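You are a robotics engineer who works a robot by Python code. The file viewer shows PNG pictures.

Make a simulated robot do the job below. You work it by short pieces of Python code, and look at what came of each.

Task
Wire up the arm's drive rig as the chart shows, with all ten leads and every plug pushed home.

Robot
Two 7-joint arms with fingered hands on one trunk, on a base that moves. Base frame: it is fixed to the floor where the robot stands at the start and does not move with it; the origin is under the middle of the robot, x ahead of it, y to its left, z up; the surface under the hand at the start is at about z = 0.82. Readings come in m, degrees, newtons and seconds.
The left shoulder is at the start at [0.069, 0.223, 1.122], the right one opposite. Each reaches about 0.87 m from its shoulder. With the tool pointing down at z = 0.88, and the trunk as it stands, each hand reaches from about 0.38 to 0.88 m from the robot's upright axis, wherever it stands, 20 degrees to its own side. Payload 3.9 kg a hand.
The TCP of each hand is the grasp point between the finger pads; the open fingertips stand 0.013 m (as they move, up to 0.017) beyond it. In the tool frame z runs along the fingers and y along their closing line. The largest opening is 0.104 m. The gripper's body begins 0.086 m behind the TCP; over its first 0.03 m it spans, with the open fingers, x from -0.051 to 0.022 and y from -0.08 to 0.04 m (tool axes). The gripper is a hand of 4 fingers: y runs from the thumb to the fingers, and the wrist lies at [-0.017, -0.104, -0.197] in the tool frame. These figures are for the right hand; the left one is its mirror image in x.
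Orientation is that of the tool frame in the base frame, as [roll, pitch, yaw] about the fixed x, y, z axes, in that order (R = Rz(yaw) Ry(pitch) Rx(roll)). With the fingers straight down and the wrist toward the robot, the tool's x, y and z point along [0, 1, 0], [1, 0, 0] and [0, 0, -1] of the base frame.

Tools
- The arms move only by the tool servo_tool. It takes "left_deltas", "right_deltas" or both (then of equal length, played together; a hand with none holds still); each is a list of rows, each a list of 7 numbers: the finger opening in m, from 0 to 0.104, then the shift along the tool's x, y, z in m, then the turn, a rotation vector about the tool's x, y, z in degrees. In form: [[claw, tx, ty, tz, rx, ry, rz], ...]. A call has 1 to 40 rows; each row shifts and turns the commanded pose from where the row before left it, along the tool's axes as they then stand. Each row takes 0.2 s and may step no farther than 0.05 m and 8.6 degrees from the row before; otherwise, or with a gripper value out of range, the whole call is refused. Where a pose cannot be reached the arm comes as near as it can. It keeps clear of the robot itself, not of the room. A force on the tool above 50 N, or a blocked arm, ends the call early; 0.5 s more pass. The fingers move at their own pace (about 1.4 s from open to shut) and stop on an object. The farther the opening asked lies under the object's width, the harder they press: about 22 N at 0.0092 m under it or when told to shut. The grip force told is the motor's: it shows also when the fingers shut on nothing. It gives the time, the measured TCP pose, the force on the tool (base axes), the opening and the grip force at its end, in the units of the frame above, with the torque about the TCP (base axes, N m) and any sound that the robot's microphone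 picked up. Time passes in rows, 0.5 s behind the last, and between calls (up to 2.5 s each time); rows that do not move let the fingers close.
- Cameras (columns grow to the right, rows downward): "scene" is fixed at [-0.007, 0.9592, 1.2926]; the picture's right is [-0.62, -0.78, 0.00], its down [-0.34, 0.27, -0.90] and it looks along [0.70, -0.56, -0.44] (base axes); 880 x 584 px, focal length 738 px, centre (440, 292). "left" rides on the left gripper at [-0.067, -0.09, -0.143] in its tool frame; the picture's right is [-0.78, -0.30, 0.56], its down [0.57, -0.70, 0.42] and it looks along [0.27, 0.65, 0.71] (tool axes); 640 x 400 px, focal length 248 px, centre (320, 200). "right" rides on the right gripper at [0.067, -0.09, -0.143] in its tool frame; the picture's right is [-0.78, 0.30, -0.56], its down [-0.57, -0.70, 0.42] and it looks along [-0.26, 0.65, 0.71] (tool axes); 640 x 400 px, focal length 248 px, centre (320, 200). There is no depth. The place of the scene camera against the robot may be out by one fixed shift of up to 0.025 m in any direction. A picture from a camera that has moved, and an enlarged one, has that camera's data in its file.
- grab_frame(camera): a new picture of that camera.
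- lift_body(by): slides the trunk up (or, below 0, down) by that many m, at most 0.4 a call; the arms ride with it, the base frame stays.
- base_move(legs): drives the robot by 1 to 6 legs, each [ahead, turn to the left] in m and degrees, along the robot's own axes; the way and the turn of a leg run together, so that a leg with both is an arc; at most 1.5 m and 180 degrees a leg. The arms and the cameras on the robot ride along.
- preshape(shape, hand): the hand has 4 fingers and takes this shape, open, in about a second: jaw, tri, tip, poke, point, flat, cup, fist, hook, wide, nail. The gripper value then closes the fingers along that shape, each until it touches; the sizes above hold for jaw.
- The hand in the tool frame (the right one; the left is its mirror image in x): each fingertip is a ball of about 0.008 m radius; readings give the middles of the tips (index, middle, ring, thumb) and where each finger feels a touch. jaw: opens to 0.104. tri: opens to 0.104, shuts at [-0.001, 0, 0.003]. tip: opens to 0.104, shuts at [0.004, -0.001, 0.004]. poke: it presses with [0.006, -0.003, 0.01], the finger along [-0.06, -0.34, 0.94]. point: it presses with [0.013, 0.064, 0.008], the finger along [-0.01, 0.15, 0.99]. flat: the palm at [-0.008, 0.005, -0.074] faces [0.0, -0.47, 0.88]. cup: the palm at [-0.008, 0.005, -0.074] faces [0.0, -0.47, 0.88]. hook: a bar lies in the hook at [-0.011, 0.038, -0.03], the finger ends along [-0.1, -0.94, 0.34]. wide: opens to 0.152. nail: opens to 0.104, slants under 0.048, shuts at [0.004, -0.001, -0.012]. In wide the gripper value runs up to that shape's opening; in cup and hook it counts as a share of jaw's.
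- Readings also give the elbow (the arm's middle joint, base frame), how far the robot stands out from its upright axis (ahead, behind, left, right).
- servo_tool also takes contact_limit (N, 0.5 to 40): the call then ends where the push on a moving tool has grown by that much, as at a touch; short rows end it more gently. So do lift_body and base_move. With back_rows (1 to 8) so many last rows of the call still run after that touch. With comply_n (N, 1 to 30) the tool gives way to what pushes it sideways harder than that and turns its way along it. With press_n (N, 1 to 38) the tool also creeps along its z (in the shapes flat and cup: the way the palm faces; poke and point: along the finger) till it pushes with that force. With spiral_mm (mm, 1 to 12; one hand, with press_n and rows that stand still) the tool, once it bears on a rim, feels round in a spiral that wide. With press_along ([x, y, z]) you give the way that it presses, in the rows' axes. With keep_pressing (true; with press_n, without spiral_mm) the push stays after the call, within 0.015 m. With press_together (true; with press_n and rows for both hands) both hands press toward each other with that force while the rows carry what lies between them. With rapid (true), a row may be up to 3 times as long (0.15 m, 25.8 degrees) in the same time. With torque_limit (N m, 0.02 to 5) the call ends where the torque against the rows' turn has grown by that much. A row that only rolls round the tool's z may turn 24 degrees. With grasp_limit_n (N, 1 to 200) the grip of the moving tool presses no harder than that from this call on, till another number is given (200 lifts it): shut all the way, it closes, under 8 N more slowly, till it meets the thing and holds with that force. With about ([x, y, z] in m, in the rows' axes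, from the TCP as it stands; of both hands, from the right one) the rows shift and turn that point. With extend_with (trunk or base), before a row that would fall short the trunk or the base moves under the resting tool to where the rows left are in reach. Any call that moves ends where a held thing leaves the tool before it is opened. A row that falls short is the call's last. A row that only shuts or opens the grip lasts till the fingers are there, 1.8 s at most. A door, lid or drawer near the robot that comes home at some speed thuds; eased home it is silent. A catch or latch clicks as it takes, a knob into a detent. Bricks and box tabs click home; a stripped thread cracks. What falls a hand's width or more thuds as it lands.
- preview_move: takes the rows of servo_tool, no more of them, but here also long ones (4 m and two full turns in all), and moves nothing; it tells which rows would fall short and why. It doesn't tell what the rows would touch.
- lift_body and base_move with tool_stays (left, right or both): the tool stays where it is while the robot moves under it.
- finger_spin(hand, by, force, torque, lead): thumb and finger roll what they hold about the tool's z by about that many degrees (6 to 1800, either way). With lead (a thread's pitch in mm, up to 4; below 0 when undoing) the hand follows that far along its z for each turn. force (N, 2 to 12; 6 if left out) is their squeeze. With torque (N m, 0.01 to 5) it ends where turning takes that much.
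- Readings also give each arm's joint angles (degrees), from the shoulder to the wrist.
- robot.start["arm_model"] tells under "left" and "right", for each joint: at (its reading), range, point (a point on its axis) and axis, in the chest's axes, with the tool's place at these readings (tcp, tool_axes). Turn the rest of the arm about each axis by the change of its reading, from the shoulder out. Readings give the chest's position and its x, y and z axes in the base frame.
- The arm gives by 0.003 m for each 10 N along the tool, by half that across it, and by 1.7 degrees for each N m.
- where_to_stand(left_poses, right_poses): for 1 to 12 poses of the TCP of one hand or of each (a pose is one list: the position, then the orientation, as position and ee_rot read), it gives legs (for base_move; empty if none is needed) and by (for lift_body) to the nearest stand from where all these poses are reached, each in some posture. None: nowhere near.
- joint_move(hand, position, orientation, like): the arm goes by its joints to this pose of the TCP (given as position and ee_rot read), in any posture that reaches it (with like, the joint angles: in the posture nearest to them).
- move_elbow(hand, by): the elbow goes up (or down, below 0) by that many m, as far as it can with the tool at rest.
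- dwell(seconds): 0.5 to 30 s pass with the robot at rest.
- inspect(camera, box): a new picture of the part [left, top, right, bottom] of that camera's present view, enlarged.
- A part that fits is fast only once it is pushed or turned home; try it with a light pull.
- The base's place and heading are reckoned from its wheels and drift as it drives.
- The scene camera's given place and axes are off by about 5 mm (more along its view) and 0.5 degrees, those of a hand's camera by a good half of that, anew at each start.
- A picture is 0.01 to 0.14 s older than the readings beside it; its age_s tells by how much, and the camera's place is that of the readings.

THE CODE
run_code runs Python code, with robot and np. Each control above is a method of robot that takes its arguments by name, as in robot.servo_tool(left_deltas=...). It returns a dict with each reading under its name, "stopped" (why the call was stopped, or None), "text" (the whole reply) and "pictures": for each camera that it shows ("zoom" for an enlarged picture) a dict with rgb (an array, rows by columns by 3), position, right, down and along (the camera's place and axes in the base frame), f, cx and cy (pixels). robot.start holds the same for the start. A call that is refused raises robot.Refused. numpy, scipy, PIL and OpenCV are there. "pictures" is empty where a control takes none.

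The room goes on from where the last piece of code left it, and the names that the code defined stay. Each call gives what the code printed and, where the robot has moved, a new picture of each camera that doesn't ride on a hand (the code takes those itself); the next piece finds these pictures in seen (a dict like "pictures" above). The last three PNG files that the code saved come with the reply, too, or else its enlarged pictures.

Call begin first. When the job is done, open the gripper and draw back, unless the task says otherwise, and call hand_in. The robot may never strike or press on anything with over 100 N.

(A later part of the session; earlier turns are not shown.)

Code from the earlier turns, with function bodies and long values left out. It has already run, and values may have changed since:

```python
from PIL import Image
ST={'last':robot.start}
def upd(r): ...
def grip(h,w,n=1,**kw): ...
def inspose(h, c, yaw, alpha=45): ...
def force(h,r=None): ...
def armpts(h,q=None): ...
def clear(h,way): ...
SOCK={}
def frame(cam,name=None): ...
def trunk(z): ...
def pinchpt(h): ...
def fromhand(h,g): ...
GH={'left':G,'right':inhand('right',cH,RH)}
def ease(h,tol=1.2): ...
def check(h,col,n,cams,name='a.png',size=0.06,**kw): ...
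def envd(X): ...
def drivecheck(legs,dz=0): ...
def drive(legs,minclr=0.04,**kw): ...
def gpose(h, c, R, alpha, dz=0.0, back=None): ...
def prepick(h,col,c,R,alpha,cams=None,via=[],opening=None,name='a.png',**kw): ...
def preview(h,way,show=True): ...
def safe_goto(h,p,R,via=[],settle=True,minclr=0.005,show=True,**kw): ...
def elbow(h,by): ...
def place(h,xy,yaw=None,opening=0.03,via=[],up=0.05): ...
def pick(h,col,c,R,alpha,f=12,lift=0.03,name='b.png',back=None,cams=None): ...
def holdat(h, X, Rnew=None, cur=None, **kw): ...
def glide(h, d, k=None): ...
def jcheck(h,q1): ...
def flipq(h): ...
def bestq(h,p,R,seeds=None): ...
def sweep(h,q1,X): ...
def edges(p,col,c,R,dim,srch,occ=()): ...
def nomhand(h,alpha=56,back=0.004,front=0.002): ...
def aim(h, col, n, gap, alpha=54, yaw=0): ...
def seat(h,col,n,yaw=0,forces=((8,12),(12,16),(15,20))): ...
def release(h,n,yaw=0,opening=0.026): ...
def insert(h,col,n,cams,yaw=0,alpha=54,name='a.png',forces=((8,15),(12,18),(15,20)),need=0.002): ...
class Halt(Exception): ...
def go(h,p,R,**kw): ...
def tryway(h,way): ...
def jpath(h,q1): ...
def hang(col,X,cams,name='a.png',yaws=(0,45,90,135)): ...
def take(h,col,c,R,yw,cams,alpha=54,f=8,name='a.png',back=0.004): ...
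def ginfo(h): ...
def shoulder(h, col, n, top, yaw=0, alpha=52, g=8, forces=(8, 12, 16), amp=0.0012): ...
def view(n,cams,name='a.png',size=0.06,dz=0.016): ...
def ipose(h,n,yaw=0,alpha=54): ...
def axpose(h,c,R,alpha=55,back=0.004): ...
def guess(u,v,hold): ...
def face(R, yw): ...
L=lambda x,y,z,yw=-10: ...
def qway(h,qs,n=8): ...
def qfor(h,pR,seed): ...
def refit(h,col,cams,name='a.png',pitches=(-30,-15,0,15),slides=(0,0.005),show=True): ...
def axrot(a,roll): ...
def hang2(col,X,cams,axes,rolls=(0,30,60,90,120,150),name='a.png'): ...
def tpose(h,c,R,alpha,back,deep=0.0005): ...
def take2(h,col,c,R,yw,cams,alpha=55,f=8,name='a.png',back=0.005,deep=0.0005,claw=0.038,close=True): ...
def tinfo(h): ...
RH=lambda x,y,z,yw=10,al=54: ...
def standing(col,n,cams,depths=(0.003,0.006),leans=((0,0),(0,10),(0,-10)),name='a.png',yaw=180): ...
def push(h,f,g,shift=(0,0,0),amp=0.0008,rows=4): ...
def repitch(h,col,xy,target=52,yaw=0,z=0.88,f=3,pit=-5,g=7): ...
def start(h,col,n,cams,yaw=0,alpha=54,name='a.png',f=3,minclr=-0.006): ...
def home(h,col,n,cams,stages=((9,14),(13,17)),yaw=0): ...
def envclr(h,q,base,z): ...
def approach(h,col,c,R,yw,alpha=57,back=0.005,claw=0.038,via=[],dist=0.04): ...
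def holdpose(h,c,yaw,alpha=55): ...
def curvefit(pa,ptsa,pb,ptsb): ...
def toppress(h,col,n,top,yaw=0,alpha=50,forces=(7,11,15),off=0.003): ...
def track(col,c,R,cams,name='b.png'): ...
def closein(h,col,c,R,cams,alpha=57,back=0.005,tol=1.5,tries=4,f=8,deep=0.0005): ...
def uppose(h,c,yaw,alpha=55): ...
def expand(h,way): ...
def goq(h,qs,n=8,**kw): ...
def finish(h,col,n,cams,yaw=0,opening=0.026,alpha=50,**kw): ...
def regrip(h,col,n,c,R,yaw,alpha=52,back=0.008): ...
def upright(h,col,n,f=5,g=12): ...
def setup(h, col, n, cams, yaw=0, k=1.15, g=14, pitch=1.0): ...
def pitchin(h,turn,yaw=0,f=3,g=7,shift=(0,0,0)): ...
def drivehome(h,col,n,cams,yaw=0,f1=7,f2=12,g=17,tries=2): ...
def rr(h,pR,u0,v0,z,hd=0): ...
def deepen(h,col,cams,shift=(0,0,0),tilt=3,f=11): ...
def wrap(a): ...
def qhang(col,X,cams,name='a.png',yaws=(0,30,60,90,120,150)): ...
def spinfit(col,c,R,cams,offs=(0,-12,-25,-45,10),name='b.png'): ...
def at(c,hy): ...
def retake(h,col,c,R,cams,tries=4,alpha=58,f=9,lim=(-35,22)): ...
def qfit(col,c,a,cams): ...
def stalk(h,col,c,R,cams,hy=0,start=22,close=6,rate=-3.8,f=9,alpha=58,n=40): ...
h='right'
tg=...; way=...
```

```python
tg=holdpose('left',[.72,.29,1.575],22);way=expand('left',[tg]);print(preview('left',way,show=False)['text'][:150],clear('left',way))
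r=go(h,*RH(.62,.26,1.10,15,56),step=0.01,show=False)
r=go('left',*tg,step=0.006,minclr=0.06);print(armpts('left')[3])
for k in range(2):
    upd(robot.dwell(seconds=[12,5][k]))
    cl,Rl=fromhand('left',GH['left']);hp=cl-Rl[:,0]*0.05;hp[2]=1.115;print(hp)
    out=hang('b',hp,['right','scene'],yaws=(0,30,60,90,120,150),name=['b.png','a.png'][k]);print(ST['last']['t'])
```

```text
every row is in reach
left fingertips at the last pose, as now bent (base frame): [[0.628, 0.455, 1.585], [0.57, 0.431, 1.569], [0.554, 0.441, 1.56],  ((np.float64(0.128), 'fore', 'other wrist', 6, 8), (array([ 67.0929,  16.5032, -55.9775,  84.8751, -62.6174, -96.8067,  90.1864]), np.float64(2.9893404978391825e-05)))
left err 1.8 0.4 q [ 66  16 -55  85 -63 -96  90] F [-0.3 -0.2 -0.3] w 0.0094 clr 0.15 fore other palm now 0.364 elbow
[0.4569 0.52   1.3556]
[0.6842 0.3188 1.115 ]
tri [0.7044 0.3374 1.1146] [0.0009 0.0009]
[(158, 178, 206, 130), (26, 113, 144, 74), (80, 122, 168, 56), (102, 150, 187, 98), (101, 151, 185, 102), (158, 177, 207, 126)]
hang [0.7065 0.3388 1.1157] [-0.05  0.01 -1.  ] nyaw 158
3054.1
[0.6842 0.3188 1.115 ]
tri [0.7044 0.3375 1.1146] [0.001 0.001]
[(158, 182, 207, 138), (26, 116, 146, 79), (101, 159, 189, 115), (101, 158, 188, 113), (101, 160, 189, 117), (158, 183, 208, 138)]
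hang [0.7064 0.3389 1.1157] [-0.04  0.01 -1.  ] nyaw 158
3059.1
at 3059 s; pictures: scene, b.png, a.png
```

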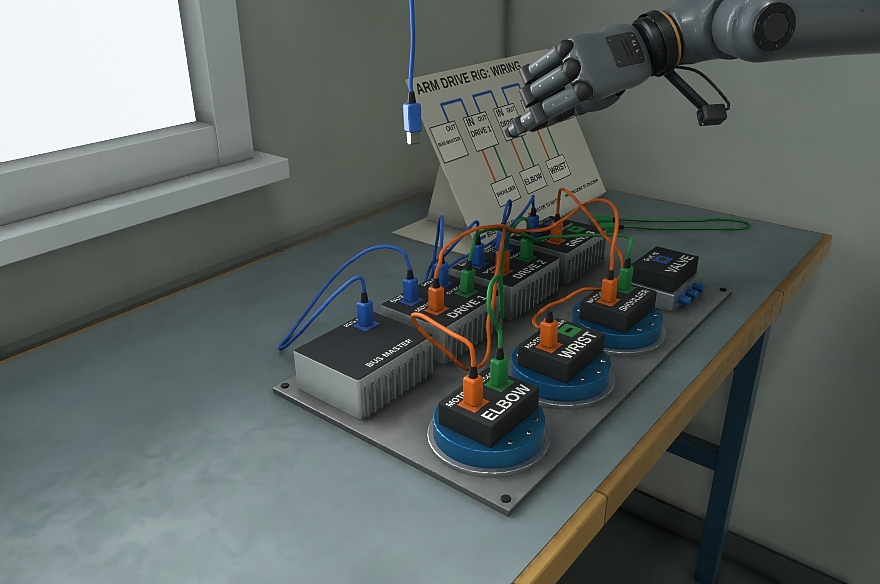

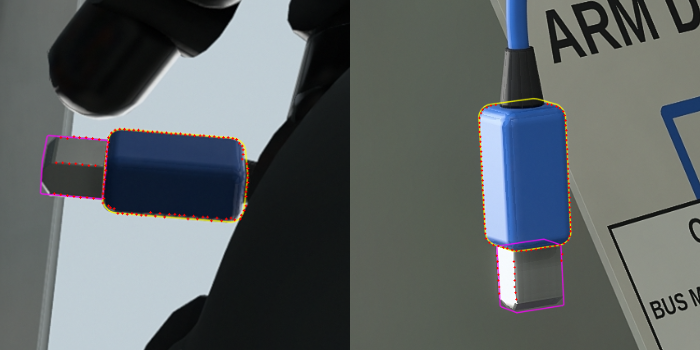

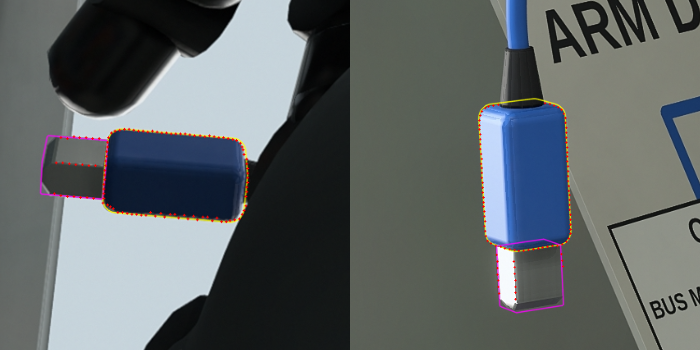

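```python
c,R=out
c,R=approach(h,'b',c,R,-20,alpha=58,claw=0.036)
upd(robot.dwell(seconds=1))
c,R,info=track('b',c,R,['right','scene'],'b.png')
out=closein(h,'b',c,R,['right','scene'],alpha=58,deep=0.0,f=9,tol=1.2)
print(out if out is True else 'not closed')
```

```text
right err 1.5 0.4 q [ 22  13 -53  90 -38 -46  12] F [-0.1  0.1  0.1] w 0.0358 clr 0.068 wrist other fore now 0.197 cam
plug [0.7069 0.3408 1.1129] [-0.04  0.   -1.  ] 166 170 / 201
plug [0.7079 0.3396 1.1134] [-0.05  0.02 -1.  ] 162 173 / 197
off [ 0.2  1.  -2.7]
plug [0.7082 0.3395 1.1138] [-0.04  0.01 -1.  ] 161 183 / 207
off [ 0.8 -0.7 -0.4]
right p [0.7075 0.339  1.1246] F [-0.1 -0.  -0. ] w 0.0111 g 8.9 i--t stop  {}
tip [0.7078 0.3371 1.1133] axis [-0.074 -0.05  -0.996] nyaw 161.7 113 / 141 sd [0.7 0.1 0.2 0.5 0.7 1.2] shift [0.5 0.7] align []
right alpha 58.6 side tilt -4.2 normal vs closing 0.4 pinch in plug [-6.3 -1.3  0.8]
contacts in plug [array([-5.6, -7.3,  1.3]), array([-6.3,  8. ,  1. ])]
True
at 3072 s; pictures: scene, b.png, a.png
```

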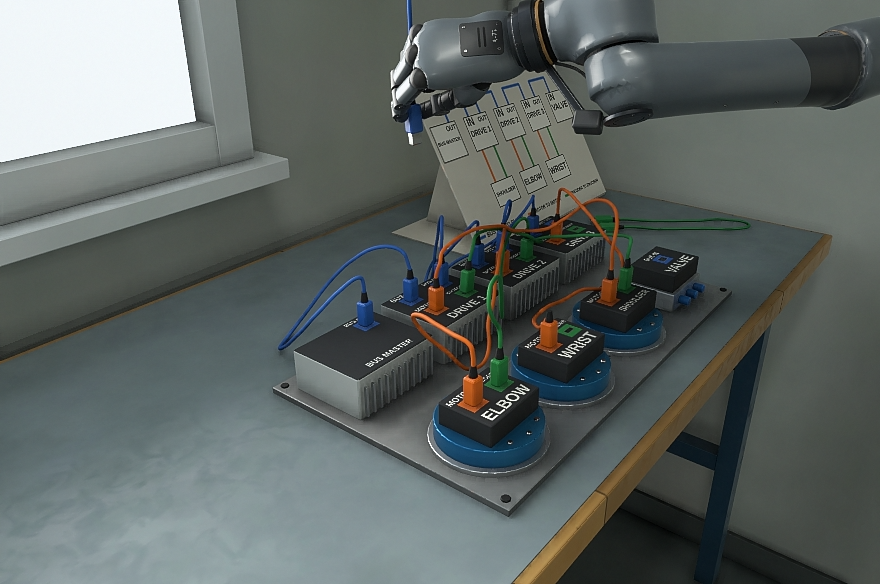

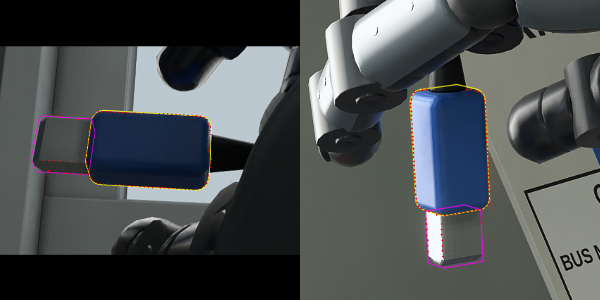

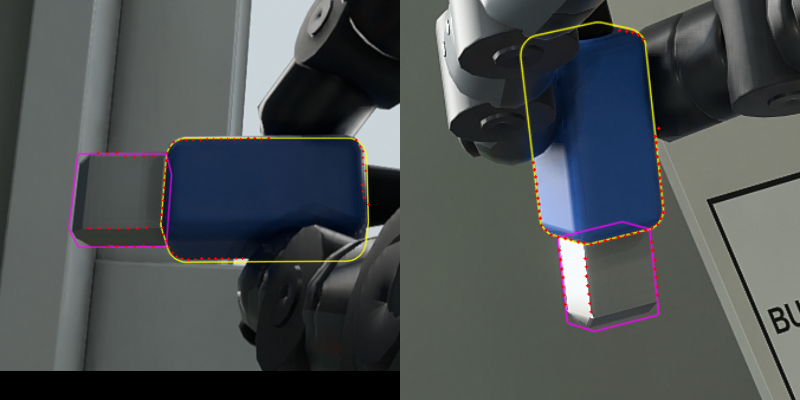

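```python
r=go('right',*RH(.69,.21,1.19,0,56),step=0.012)
r=go('left',*L(.70,.32,1.45,-5),step=0.015)
r=go('right',*RH(.69,.06,1.19,0,56),step=0.012)
trunk(1.33)
r=go('left',*L(.70,.22,1.21,-5),step=0.012)
h='right'
p,Rt=aim(h,'b','D3_out',-0.013,54,0);way=expand(h,[aim(h,'b','D3_out',0.07,54,0),(p,Rt)]);print(preview(h,way,show=False)['text'][:40],clear(h,way))
r=go(h,*aim(h,'b','D3_out',0.06,54,0),step=0.012)
c,R,ps=check(h,'b','D3_out',['right','left','scene'],'a.png');ginfo(h)
p=frame('left');Image.fromarray(p['rgb']).resize((960,600)).save('b.png')
```

```text
right err 2.9 0.4 q [ 22  56 -50 117  -1 -21   1] F [-0.3  0.4 -0.1] w 0.0111 clr 0.067 wrist other fore now 0.259 elbow
left err 1.5 0.4 q [ 90  77 -81 127  39 -26  15] F [-0.1 -0.1 -0.1] w 0.009 clr 0.076 fore other palm now 0.4 elbow
right err 3.2 0.3 q [ 10  76 -38 113   5   2   3] F [-0.2  0.2 -0.3] w 0.0103 clr 0.176 elbow wallR now 0.205 elbow
chest [0.0929 0.3033 1.3303] None
left err 1.9 0.2 q [ 74  52 -80 116   9 -37  27] F [-0.3  0.2 -0.5] w 0.009 clr 0.126 mcp other palm now 0.285 cam
every row is in reach
right fingertips a ((np.float64(0.025), 'thumb', 'drives', 6, 7), (array([ 20.351 ,  53.9589, -51.2228,  65.3481,   5.4414,  32.1636,  -3.7335]), np.float64(7.397807961181032e-05)))
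right err 2.1 0.2 q [ 19  64 -48  79   4  26   4] F [ 0.1 -0.   0.2] w 0.0103 clr 0.098 palm plugs now 0.099 thumb
tip [ 1.1 -2.9 62.6] axis [-0.055  0.    -0.999] nyaw -177.9 161 / 194 sd [0.4 0.2 0.1 0.4 0.4 0.8] shift [ 0.3 -0.4 -0.1  0.2] align [None, None, None]
right alpha 57.3 side tilt -4.1 normal vs closing -1.8 pinch in plug [-5.7 -4.3  0. ]
at 3095 s; pictures: scene, a.png, b.png
```

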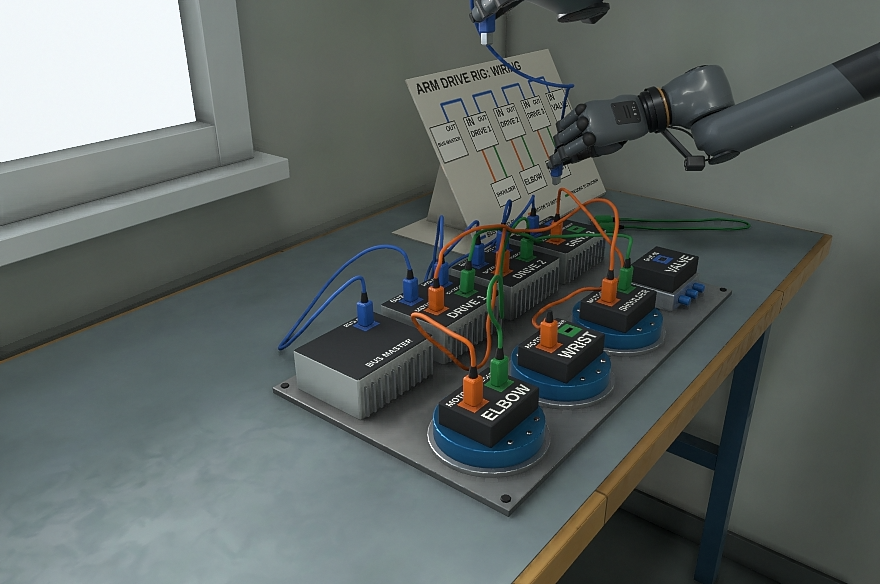

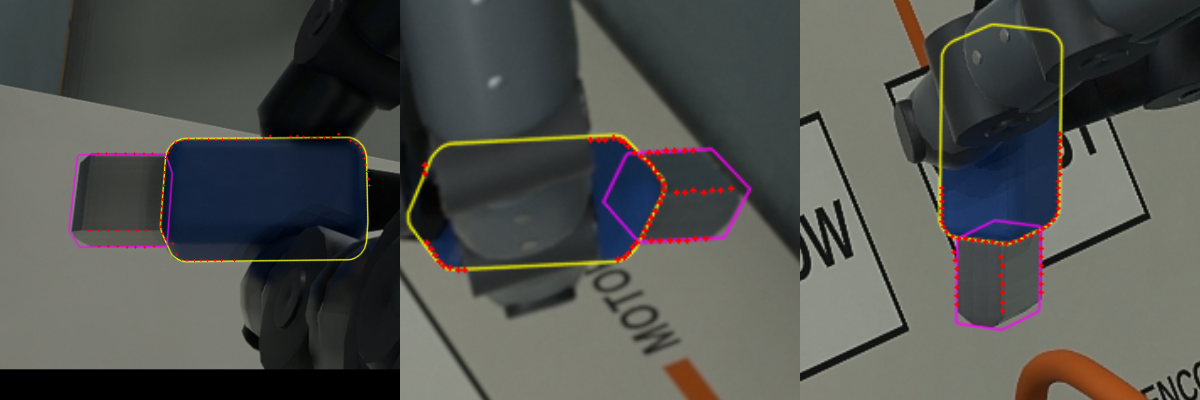

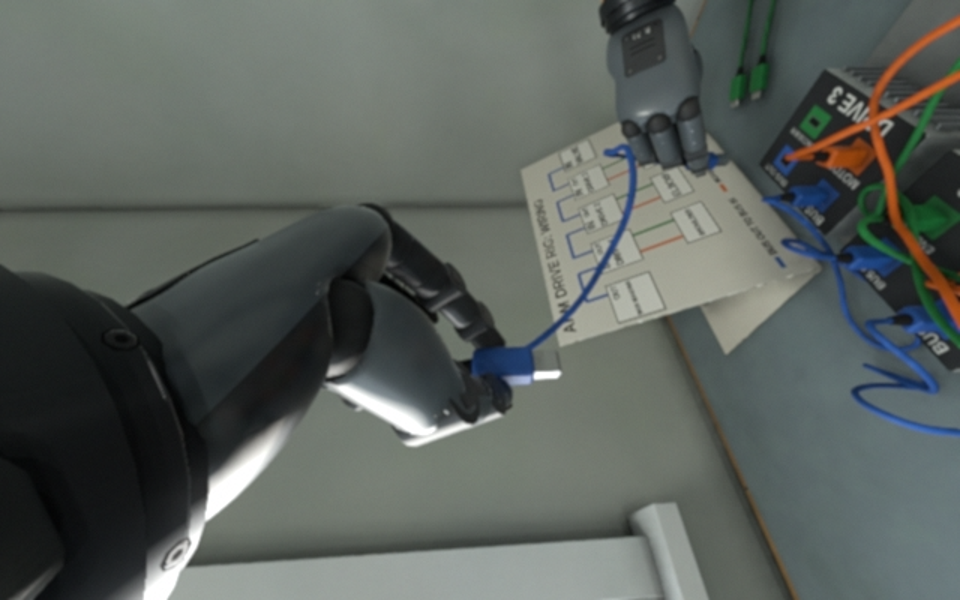

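```python
r=go('left',*L(.70,.21,1.16,-5),step=0.012)
out=start(h,'b','D3_out',['right','left','scene'],yaw=0,alpha=55)
```

```text
left err 1.3 0.2 q [ 67  47 -80 111   1 -36  28] F [-0.1  0.1  0.1] w 0.009 clr 0.221 mcp other palm now 0.235 cam
right err 1.9 0.3 q [ 17  56 -46  73   4  27  -4] F [ 0.1 -0.1  0.3] w 0.0103 clr 0.049 thumb drives now 0.048 thumb
tip [ 0.   0.3 10.3] axis [-0.045  0.021 -0.999] nyaw 179.0 138 / 179 sd [0.4 0.2 0.1 0.4 0.4 0.9] shift [-1.2  0.2  0.6  0.1] align [array([ 1.4, -0.8]), None, array([-0.4, -0.2])]
tip [-0.3 -0.9  4.1] axis [-0.036  0.001 -0.999] nyaw -178.7 125 / 168 sd [0.4 0.2 0.1 0.4 0.4 1. ] shift [-0.9  0.2  0.6  0.5] align [None, None, array([-0.3, -0.2])]
[(np.float64(0.041), 'thumb', 'drives'), (np.float64(0.046), 'mcp', 'plugs')]
right p [ 0.7371 -0.0241  0.9157] F [0.6 0.6 2.8] w 0.0103 g 8.7 i--t stop  {}
moved mm [-0.8  1.  -6.9] planned [-0.9  0.9  0. ]
tip [ 0.3  0.6 -3.1] axis [-0.009 -0.006 -1.   ] nyaw -179.9 97 / 132 sd [0.4 0.2 0.1 0.4 0.5 1.1] shift [-0.6  0.4  0.6  0.3] align [None, None, array([-0.2, -0.3])]
[(np.float64(0.034), 'thumb', 'drives'), (np.float64(0.04), 'mcp', 'plugs')]
at 3104 s; pictures: scene, a.png
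```

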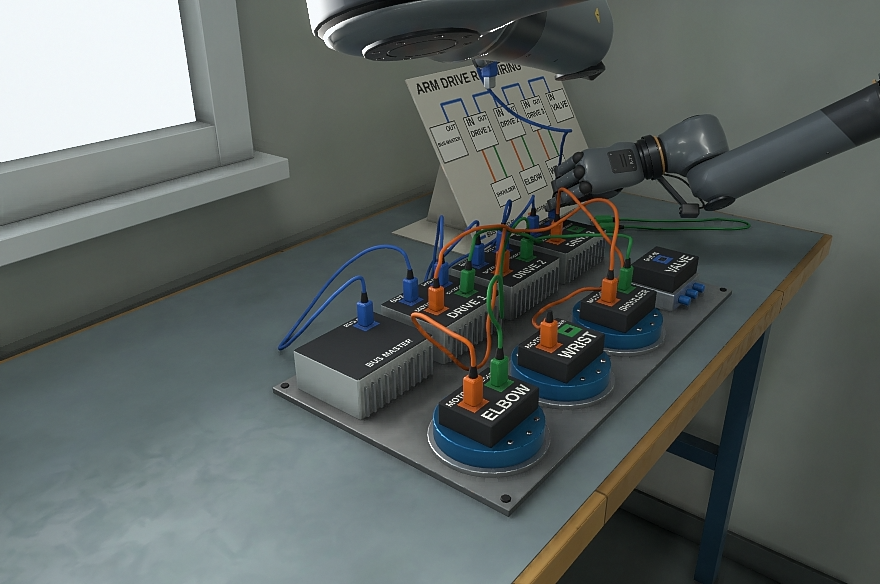

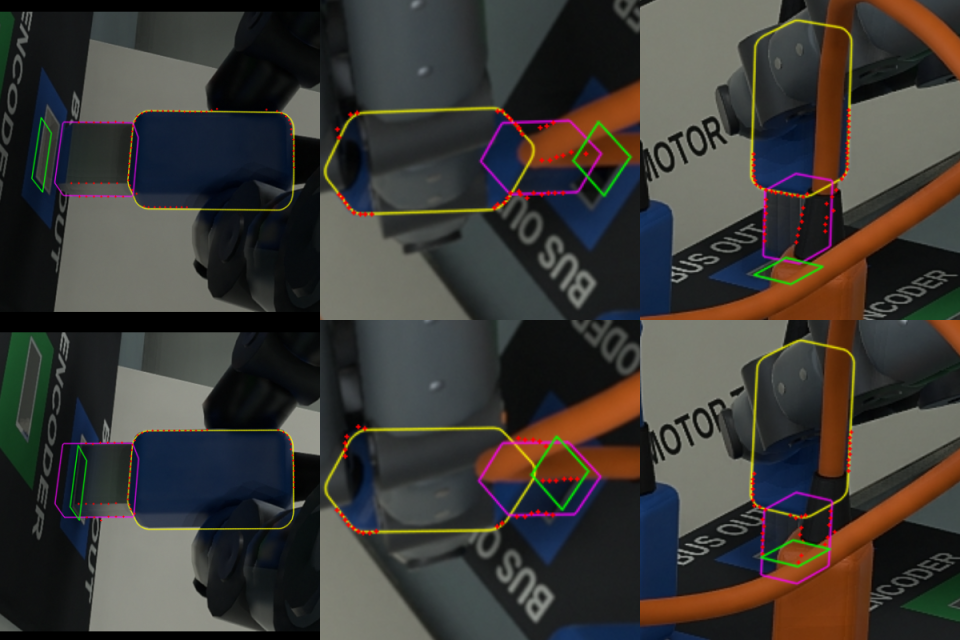

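```python
print(drivehome(h,'b','D3_out',['right','left'],yaw=0,f1=8,f2=13,tries=1))
i,t=pinchpt(h);print('index',((i-SOCK['D3_out'])*1000).round(1),'thumb',((t-SOCK['D3_out'])*1000).round(1))
```

```text
right p [ 0.7374 -0.0222  0.9097] F [0.4 2.1 7.7] w 0.0089 g 13.5 i--t stop  {}
moved mm [ 0.3  1.9 -6. ]
eased F [0.7 2.8 1.6] [ 0.7364 -0.025   0.9096]
[37, 16, 38, 16]
tip [ 3.9  3.1 -6.9] axis [ 0.123  0.016 -0.992] nyaw 179.9 46 / 54
turn [-1.1  8.1  0. ]
right p [ 0.7396 -0.0239  0.9103] F [-2.5  1.9  2. ] w 0.0083 g 13.9 i--t stop  {}
[39, 31]
tip [-1.4  0.7 -7.7] axis [-0.085 -0.019 -0.996] nyaw 179.3 50 / 61
[(np.float64(0.036), 'thumb', 'drives'), (np.float64(0.038), 'mcp', 'plugs')]
right p [ 0.739  -0.0229  0.9066] F [-2.3  4.5 12.5] w 0.0082 g 17.0 i--t stop  {}
moved mm [-0.6  1.  -3.7]
[6, 7, 1, 0]
tip [-0.7 -3.2 -7.5] axis [-0.004 -0.034 -0.999] nyaw -177.8 14 / 21
[(np.float64(0.032), 'thumb', 'drives'), (np.float64(0.036), 'mcp', 'plugs')]
None
index [ 1.8 16.5 20.4] thumb [  2.5 -10.1  26. ]
at 3114 s; pictures: scene, b.png, a.png
```

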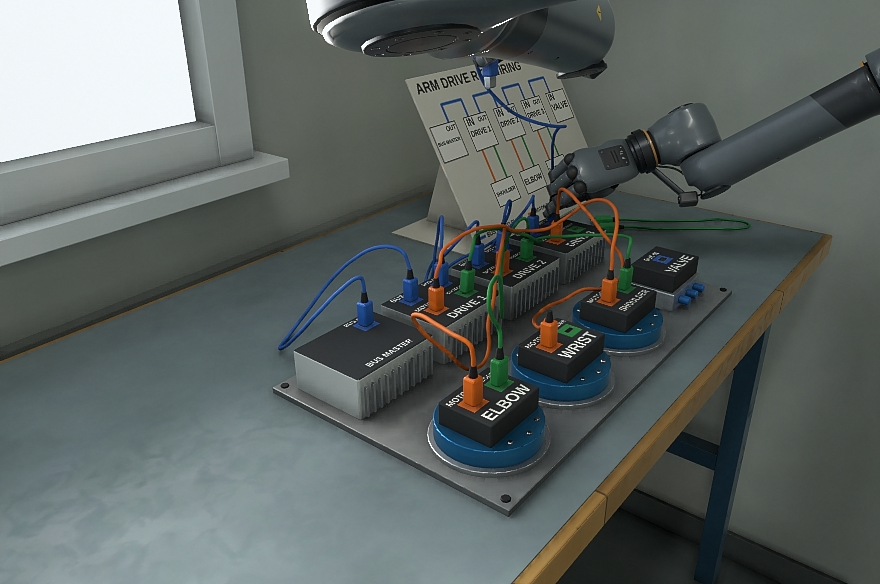

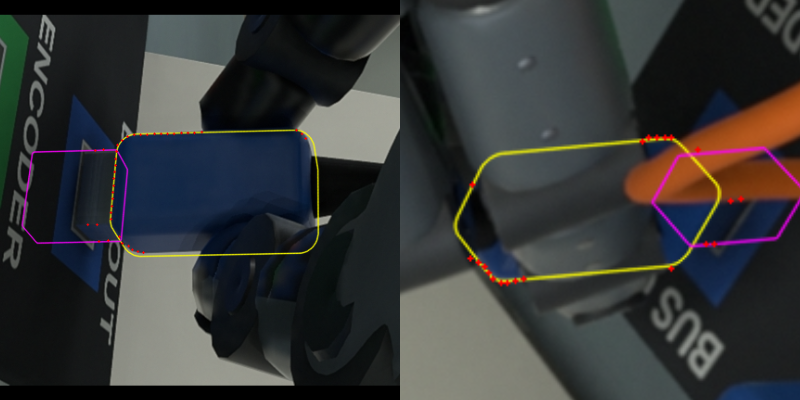

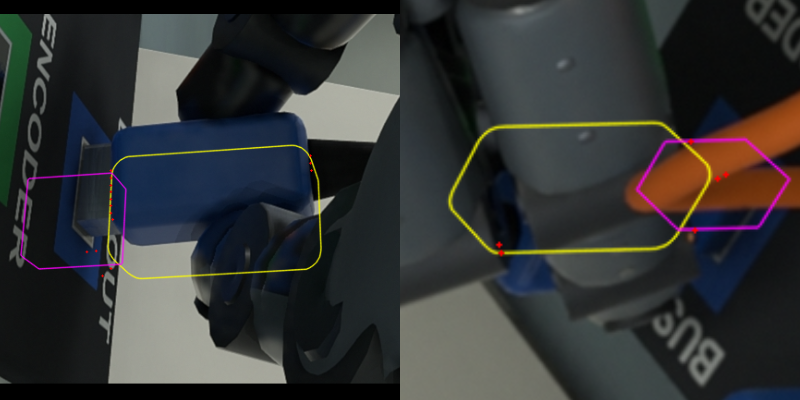

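```python
n='D3_out'
ease(h);grip(h,0.028,2,quiet=True)
go(h,*inspose(h,SOCK[n]+[-0.012,0,0.045],0,52),step=0.005,minclr=-0.005)
c,R=standing('b',n,['right','left','scene'],depths=(0.006,0.008,0.010),leans=((0,0),(0,-4)),name='a.png')
```

```text
eased F [-1.   3.1  0.8] [ 0.7388 -0.0231  0.9074]
right err 1.4 0.4 q [ 18  61 -50  76   1  25   1] F [-0.3  0.2 -0.1] w 0.0286 clr 0.053 thumb drives now 0.054 thumb
[86, 82, 87, 83, 74, 71]
tip [-1.   1.4 -7.5] axis [-0.042 -0.01  -0.999] nyaw -174.8 113 / 139
at 3120 s; pictures: scene, a.png
```

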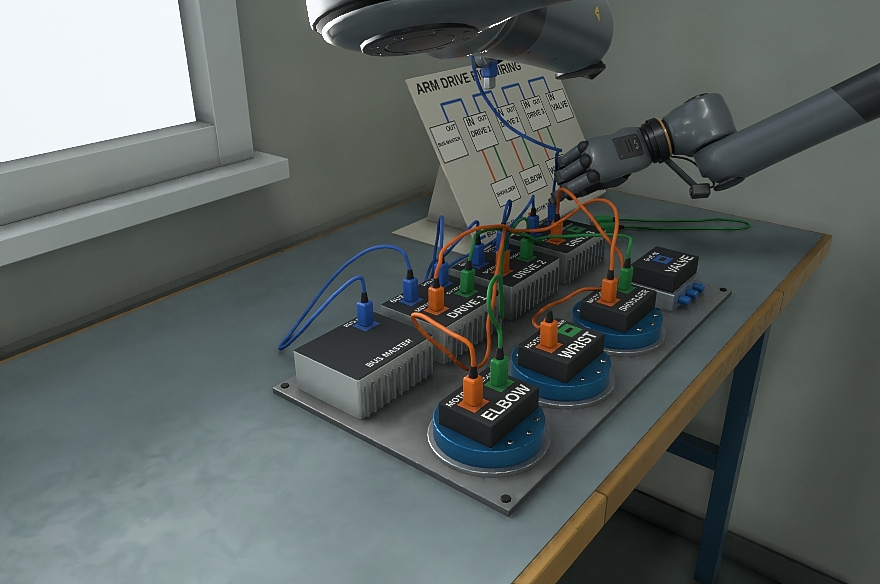

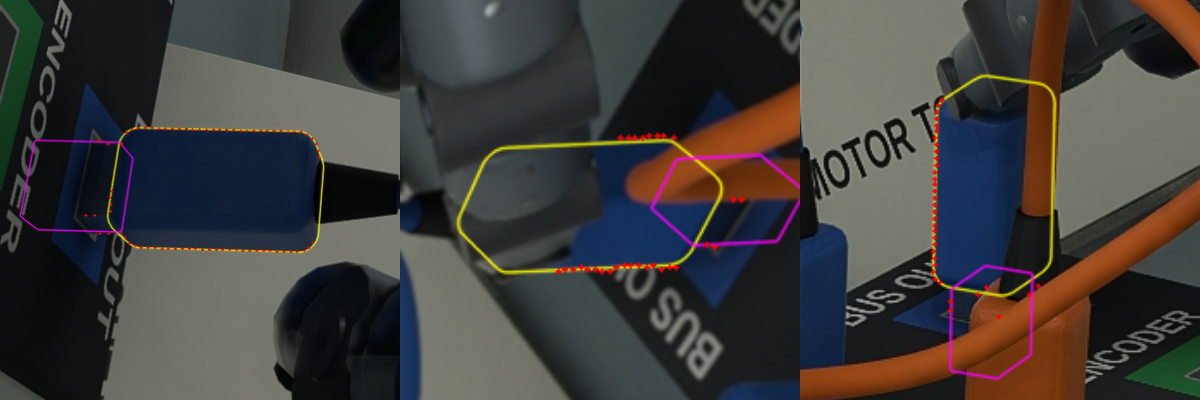

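```python
top=c-R[:,0]*0.015
r=shoulder(h,'b',n,top,yaw=0,alpha=52)
view(n,['right','left','scene'],'a.png')
```

```text
right err 1.2 0.2 q [ 20  60 -51  74   1  25   2] F [-0.4 -0.1 -0.3] w 0.0265 clr 0.054 thumb drives now 0.055 mcp
right p [ 0.7359 -0.0235  0.9318] F [-0.4  0.5  0.2] w 0.0001 g 4.9 i--t stop  {}
pinch [-1.9  0.5 46.1]
right p [ 0.736  -0.0253  0.9288] F [-3.1  0.9  8.5] w 0.0001 g 4.7 i--t stop  {}
f 8 index [-1.7  6.9 41.9] thumb [-1.  -9.  47.4]
right p [ 0.7369 -0.023   0.9257] F [-6.8  1.1 12.3] w 0.0001 g 5.5 i--t stop  {}
f 12 index [-0.8  9.1 38.8] thumb [-0.1 -6.7 44.3]
right p [ 0.7358 -0.0238  0.9255] F [-8.2  1.9 16.2] w 0.0001 g 5.2 i--t stop  {}
f 16 index [-2.   8.4 38.6] thumb [-1.2 -7.5 44.1]
at 3137 s; pictures: scene, a.png
```

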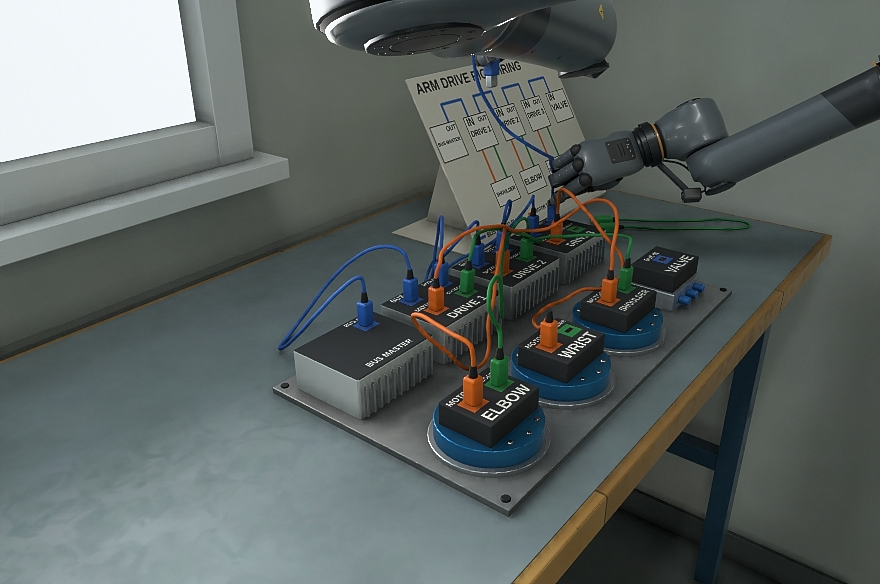

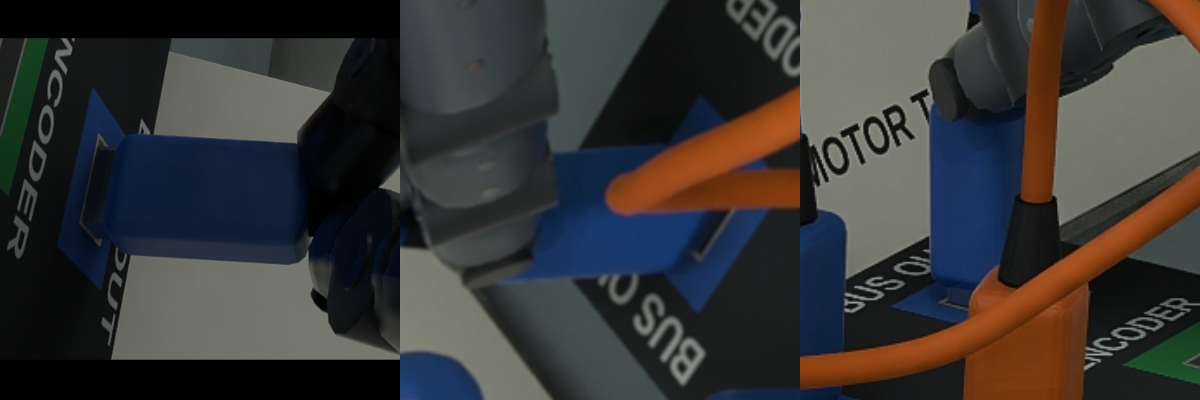

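```python
def nullpush(h,f,g,gain=0.0003,tries=3,lim=0.003,amp=0.0004,n=None):
    for k in range(tries):
        F=force(h);sh=np.clip(F*[1,1,0]*gain,-lim,lim)
        r=push(h,f,g,sh,amp=amp)
        if n: i,t=pinchpt(h);print('index',((i-SOCK[n])*1000).round(1),'thumb',((t-SOCK[n])*1000).round(1))
        if 'heard' in r or r['stopped']: break
    return r.get('heard')
F=force(h);ease(h,tol=5)
print(nullpush(h,12,12,gain=0.0005,tries=3,n=n))
view(n,['right','left','scene'],'a.png')
```

```text
eased F [-7.6  3.4  2.6] [ 0.7359 -0.0245  0.9256]
right p [ 0.7351 -0.0232  0.9249] F [-5.1  1.5 11.9] w 0.0001 g 4.3 i--t stop  {}
moved mm [-0.8  1.3 -0.7]
index [-2.6  9.  38. ] thumb [-1.9 -6.7 42.7]
right p [ 0.7337 -0.0233  0.9235] F [-2.8  1.1 11.7] w 0.0001 g 5.1 i--t stop  {'heard': 'snap'}
moved mm [-1.4 -0.2 -1.4]
index [-4.   8.9 36.6] thumb [-3.3 -6.9 41.3]
snap
at 3146 s; pictures: scene, a.png
```

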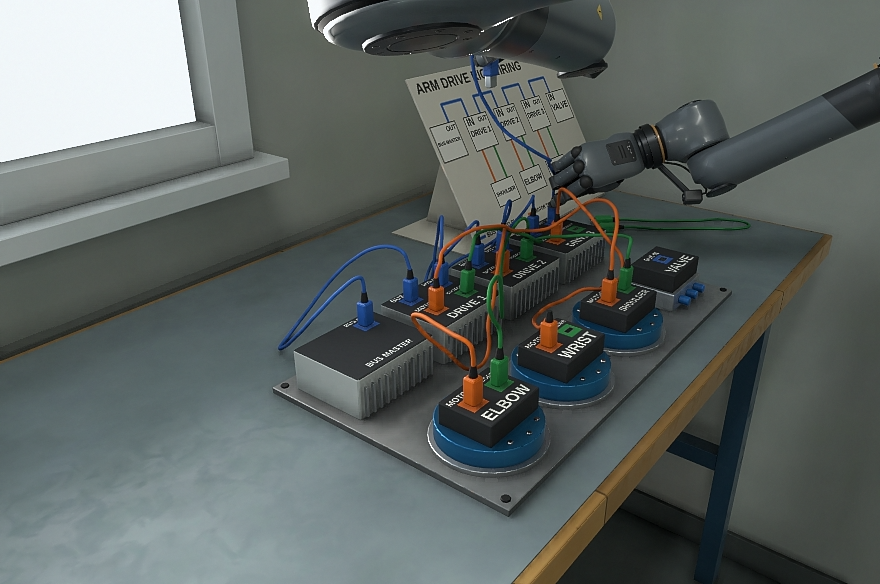

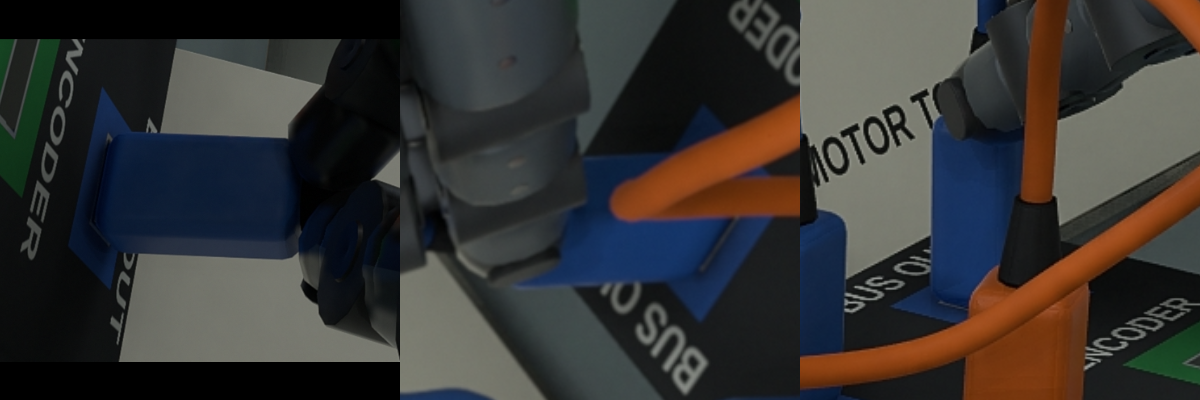

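```python
print(nullpush(h,12,12,gain=0.0005,tries=1,n=n))
release('right',n,yaw=0,opening=0.028)
c,R=standing('b',n,['right','left','scene'],depths=(0.011,0.013),leans=((0,0),),name='a.png')
```

```text
right p [ 0.7326 -0.0221  0.9235] F [-1.4  0.7 12. ] w 0.0001 g 5.0 i--t stop  {}
moved mm [-1.1  1.2  0. ]
index [-5.1 10.1 36.6] thumb [-4.4 -5.6 41.3]
None
eased F [-2.2  1.2  0.2] [ 0.7319 -0.0238  0.9244]
right p [ 0.6734 -0.0231  0.9996] F [-0.5 -0.5  0.8] w 0.0285 g 0.0  stop  {}
[81, 78]
tip [ -0.3  -0.3 -13.5] axis [-0.04   0.003 -0.999] nyaw -179.3 103 / 125
at 3157 s; pictures: scene, a.png
```

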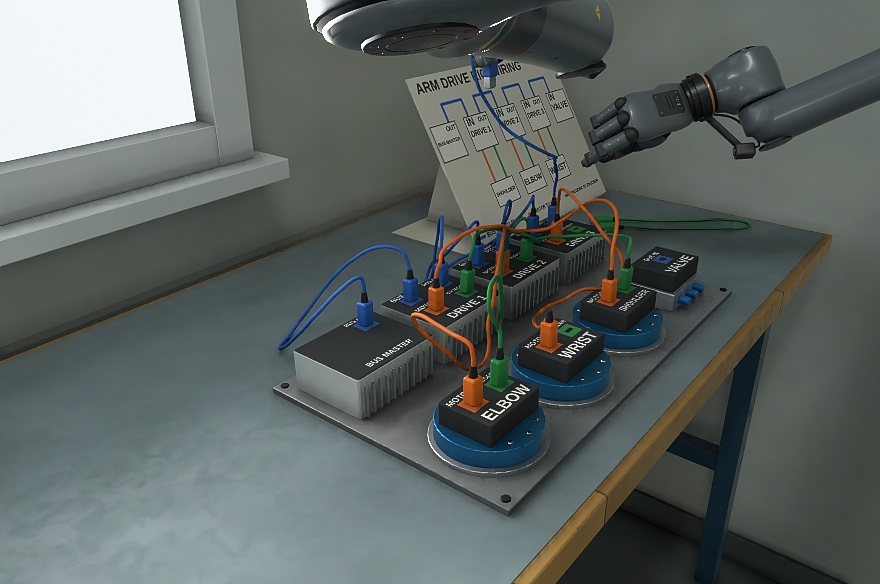

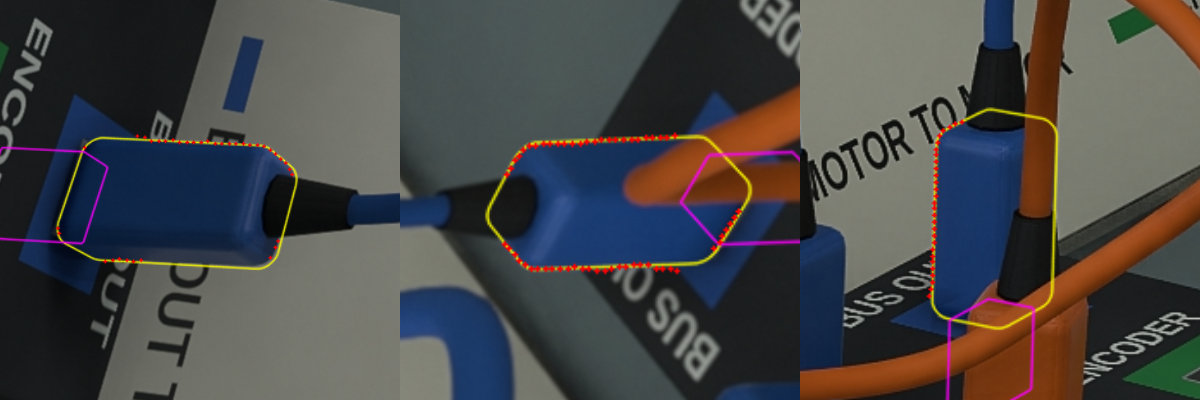

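```python
r=go('right',*RH(.60,-.20,1.26,15,35),step=0.02,via=[RH(.62,-.10,1.08,5,45)])
h='left'
c,R=refit(h,'b',['left','scene'],pitches=(-10,0,10),slides=(0,));tinfo(h)
r=go(h,*L(.60,.05,1.16,-10),step=0.012)
r=go(h,*L(.57,-.08,1.10,-20),step=0.012)
p=frame('left');Image.fromarray(p['rgb']).resize((960,600)).save('b.png')
```

```text
right err 2.1 0.2 q [-26 123  -9  72  13  78  32] F [ 0.8 -0.1 -0.2] w 0.0285 clr 0.068 fore wallR now 0.079 fore
[119, 120, 120]
left alpha 59.4 side tilt -0.5 normal vs closing 1.0 pinch in plug [-6.   1.1  0.5]
contacts in plug [array([-4.3,  7.6, -0.1]), array([-4.6, -7.2,  1.3])]
left err 2.0 0.2 q [ 73  21 -84 105   0 -51  30] F [ 0.   0.3 -0.4] w 0.009 clr 0.209 rmcp other mcp now 0.246 thumb
left err 1.3 0.3 q [ 74  -2 -88  76  -4 -36  33] F [ 0.3  0.1 -0.2] w 0.009 clr 0.15 rmcp other mcp now 0.203 fore
at 3170 s; pictures: scene, a.png, b.png
```

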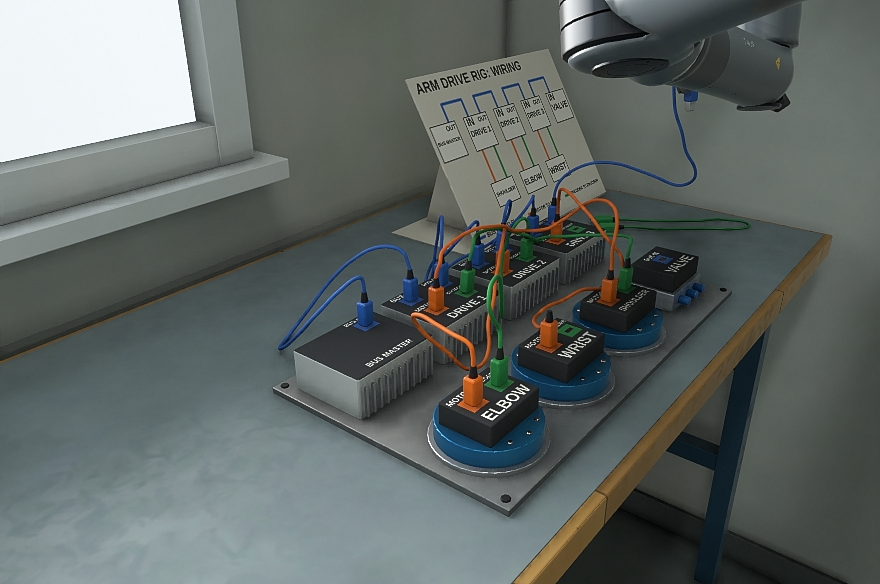

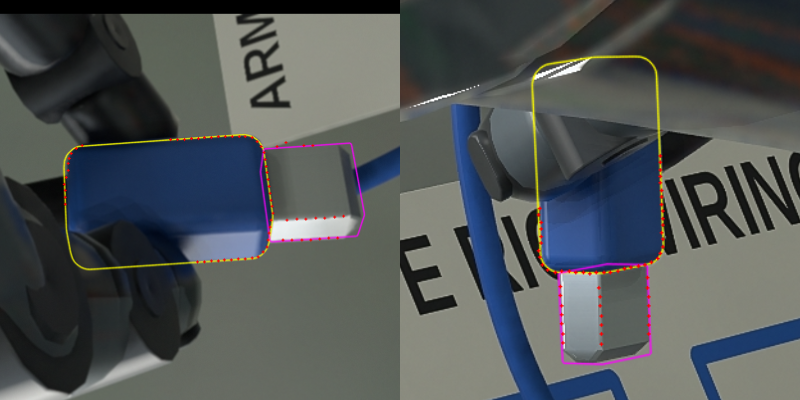

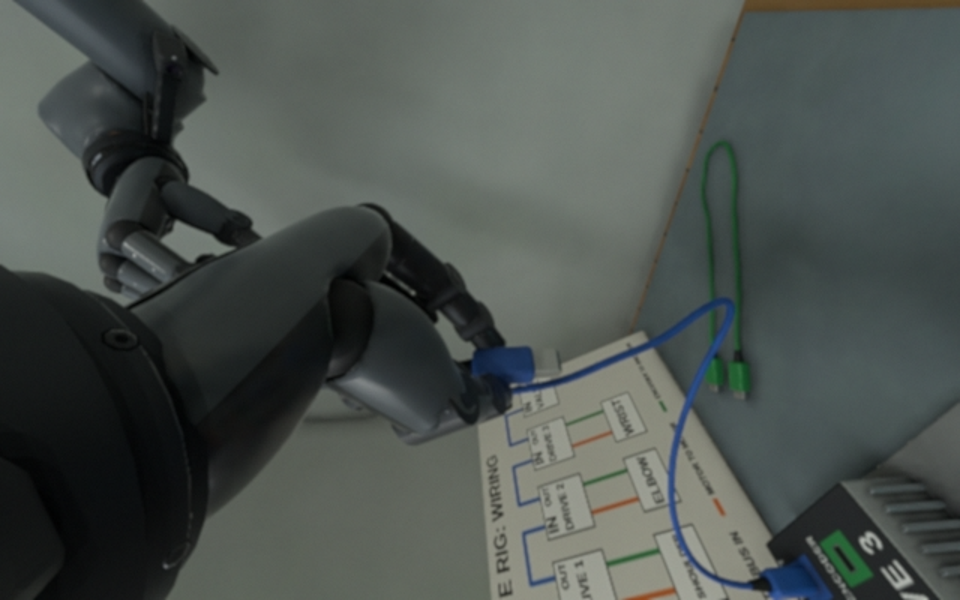

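```python
r=go(h,*L(.55,-.05,1.0,-10),step=0.008)
p,Rt=aim(h,'b','V_in',-0.013,58,0);way=expand(h,[aim(h,'b','V_in',0.04,58,0),(p,Rt)]);print(preview(h,way,show=False)['text'][:140],clear(h,way))
r=go(h,*aim(h,'b','V_in',0.04,58,0),step=0.008)
c,R,ps=check(h,'b','V_in',['left','right','scene'],'a.png');ginfo(h)
p=frame('right');Image.fromarray(p['rgb']).resize((960,600)).save('b.png')
```

```text
left err 1.6 0.4 q [  68   -6 -101   70  -18  -46   53] F [ 0.2  0.2 -0.1] w 0.009 clr 0.126 thumb motors now 0.127 thumb
every row is in reach
left fingertips at the last pose, as now bent (base frame): [[0.533, 0.118, 0.899], [0.486, 0.125, 0.944], [0.487, 0.1 ((np.float64(0.024), 'thumb', 'motors', 3, 4), (array([  56.3397,   -9.2172, -111.1684,   57.6178,  -31.6937,  -54.416 ,   66.6031]), np.float64(6.87558452784473e-05)))
left err 2.6 0.2 q [  55   -5 -102   69  -31  -56   54] F [-0.1  0.1 -0.1] w 0.009 clr 0.077 thumb motors now 0.077 thumb
tip [-1.2 -0.7 41.2] axis [ 0.004  0.044 -0.999] nyaw 179.9 72 / 94 sd [0.4 0.2 0.1 0.5 0.6 1.4] shift [0.1 0.4 0.8 0.1] align [None, array([ 0.5, -0.3]), array([-0.3, -0.2])]
left alpha 57.9 side tilt -2.9 normal vs closing 0.8 pinch in plug [-4.7  1.  -0.1]
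at 3176 s; pictures: scene, a.png, b.png
```

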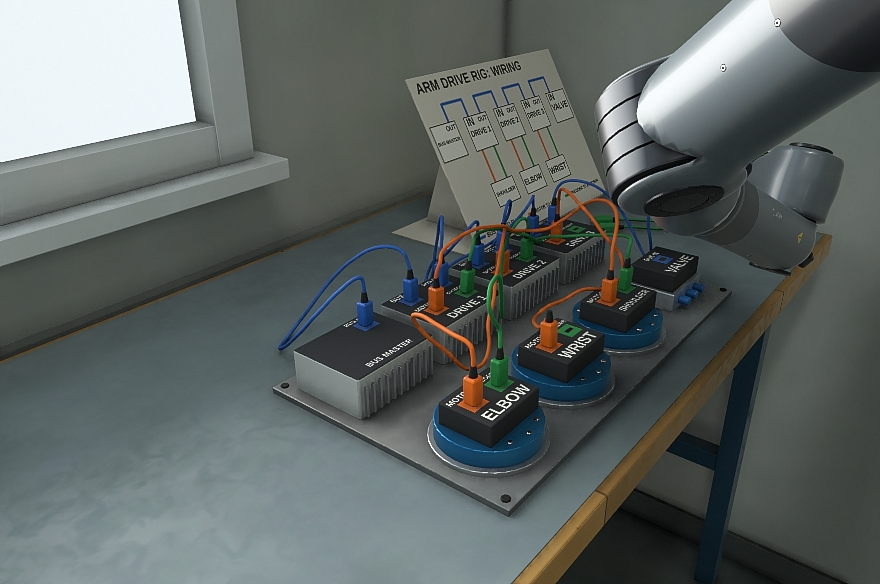

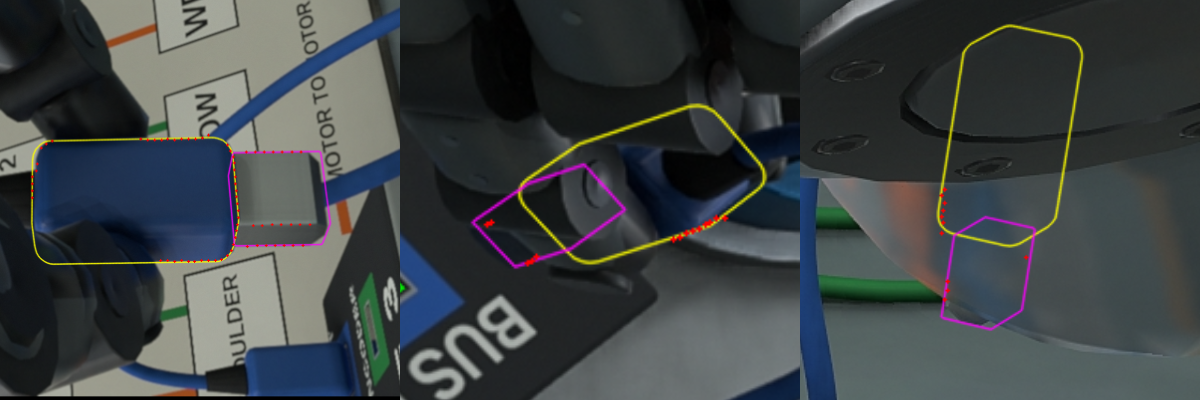

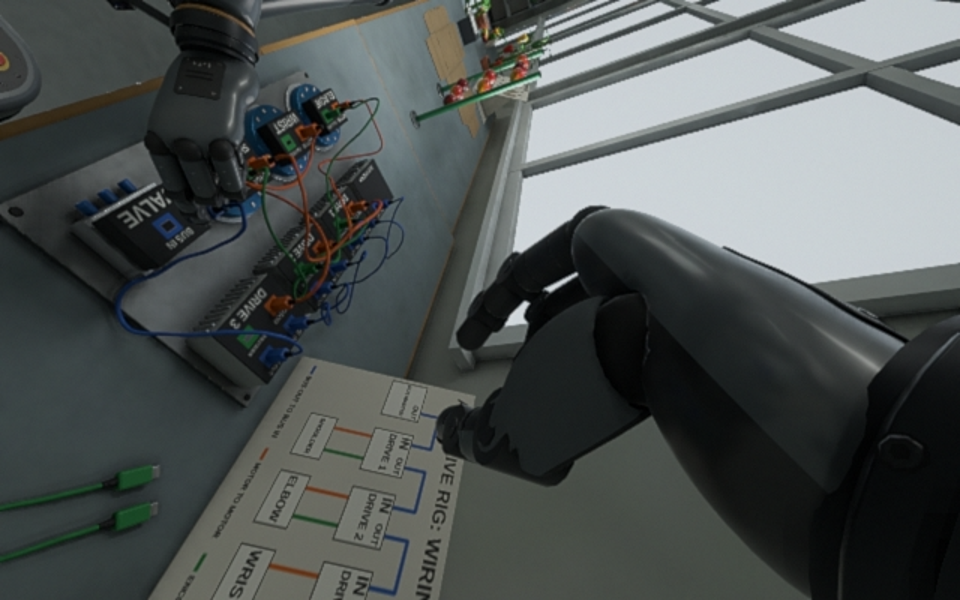

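```python
r=safe_goto('right',*RH(.70,-.19,1.06,25,42),step=0.015,minclr=0.04)
c,R,ps=check(h,'b','V_in',['left','right'],'b.png');ginfo(h)
out=start(h,'b','V_in',['left','right'],yaw=0,alpha=58)
```

```text
NOT REACHED: right hand would fall short: row 4, 5, 6, 7, 8 (row 4: joint 1, 2 at its end (1 is at the shoulder); short by 0.01 m and 1.0 degrees; another posture of the arm reaches the last pose; with extend_with the robot looks for a place from which the rows are in reach)
tip [ 1.2 -1.7 41.1] axis [ 0.056  0.022 -0.998] nyaw 179.2 70 / 83 sd [0.5 0.3 0.1 0.6 0.5 1.4] shift [-0.1 -0.1] align [None, array([ 0.5, -0.3])]
left alpha 54.8 side tilt -1.7 normal vs closing 0.0 pinch in plug [-4.8  0.7  0.6]
left err 0.4 0.3 q [  53   -6 -102   64  -32  -54   58] F [ 0.3 -0.2  0.2] w 0.0075 clr 0.05 thumb motors now 0.05 thumb
tip [-2.6 -1.8 11.4] axis [-0.059 -0.009 -0.998] nyaw -178.5 88 / 98 sd [0.5 0.3 0.1 0.5 0.4 1.2] shift [0.1 0.2] align [array([-0.1,  2. ]), None]
tip [0.3 2.4 3.8] axis [ 0.018 -0.    -1.   ] nyaw -178.8 73 / 96 sd [0.5 0.3 0.1 0.7 0.5 1.3] shift [-0.3  0.2] align [None, None]
[(np.float64(0.039), 'thumb', 'motors'), (np.float64(0.061), 'palm', 'motors')]
left p [0.5455 0.0019 0.9191] F [-0.2  0.3  3.2] w 0.0075 g 8.9 i--t stop  {}
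moved mm [ 2.5 -4.  -2.7] planned [ 0.2 -2.4  0. ]
tip [0.5 0.1 0.5] axis [ 0.017 -0.017 -1.   ] nyaw -178.5 77 / 93 sd [0.5 0.3 0.1 0.5 0.5 1.2] shift [-0.3 -0. ] align [None, None]
[(np.float64(0.036), 'thumb', 'motors'), (np.float64(0.059), 'palm', 'motors')]
at 3183 s; pictures: scene, b.png, a.png
```

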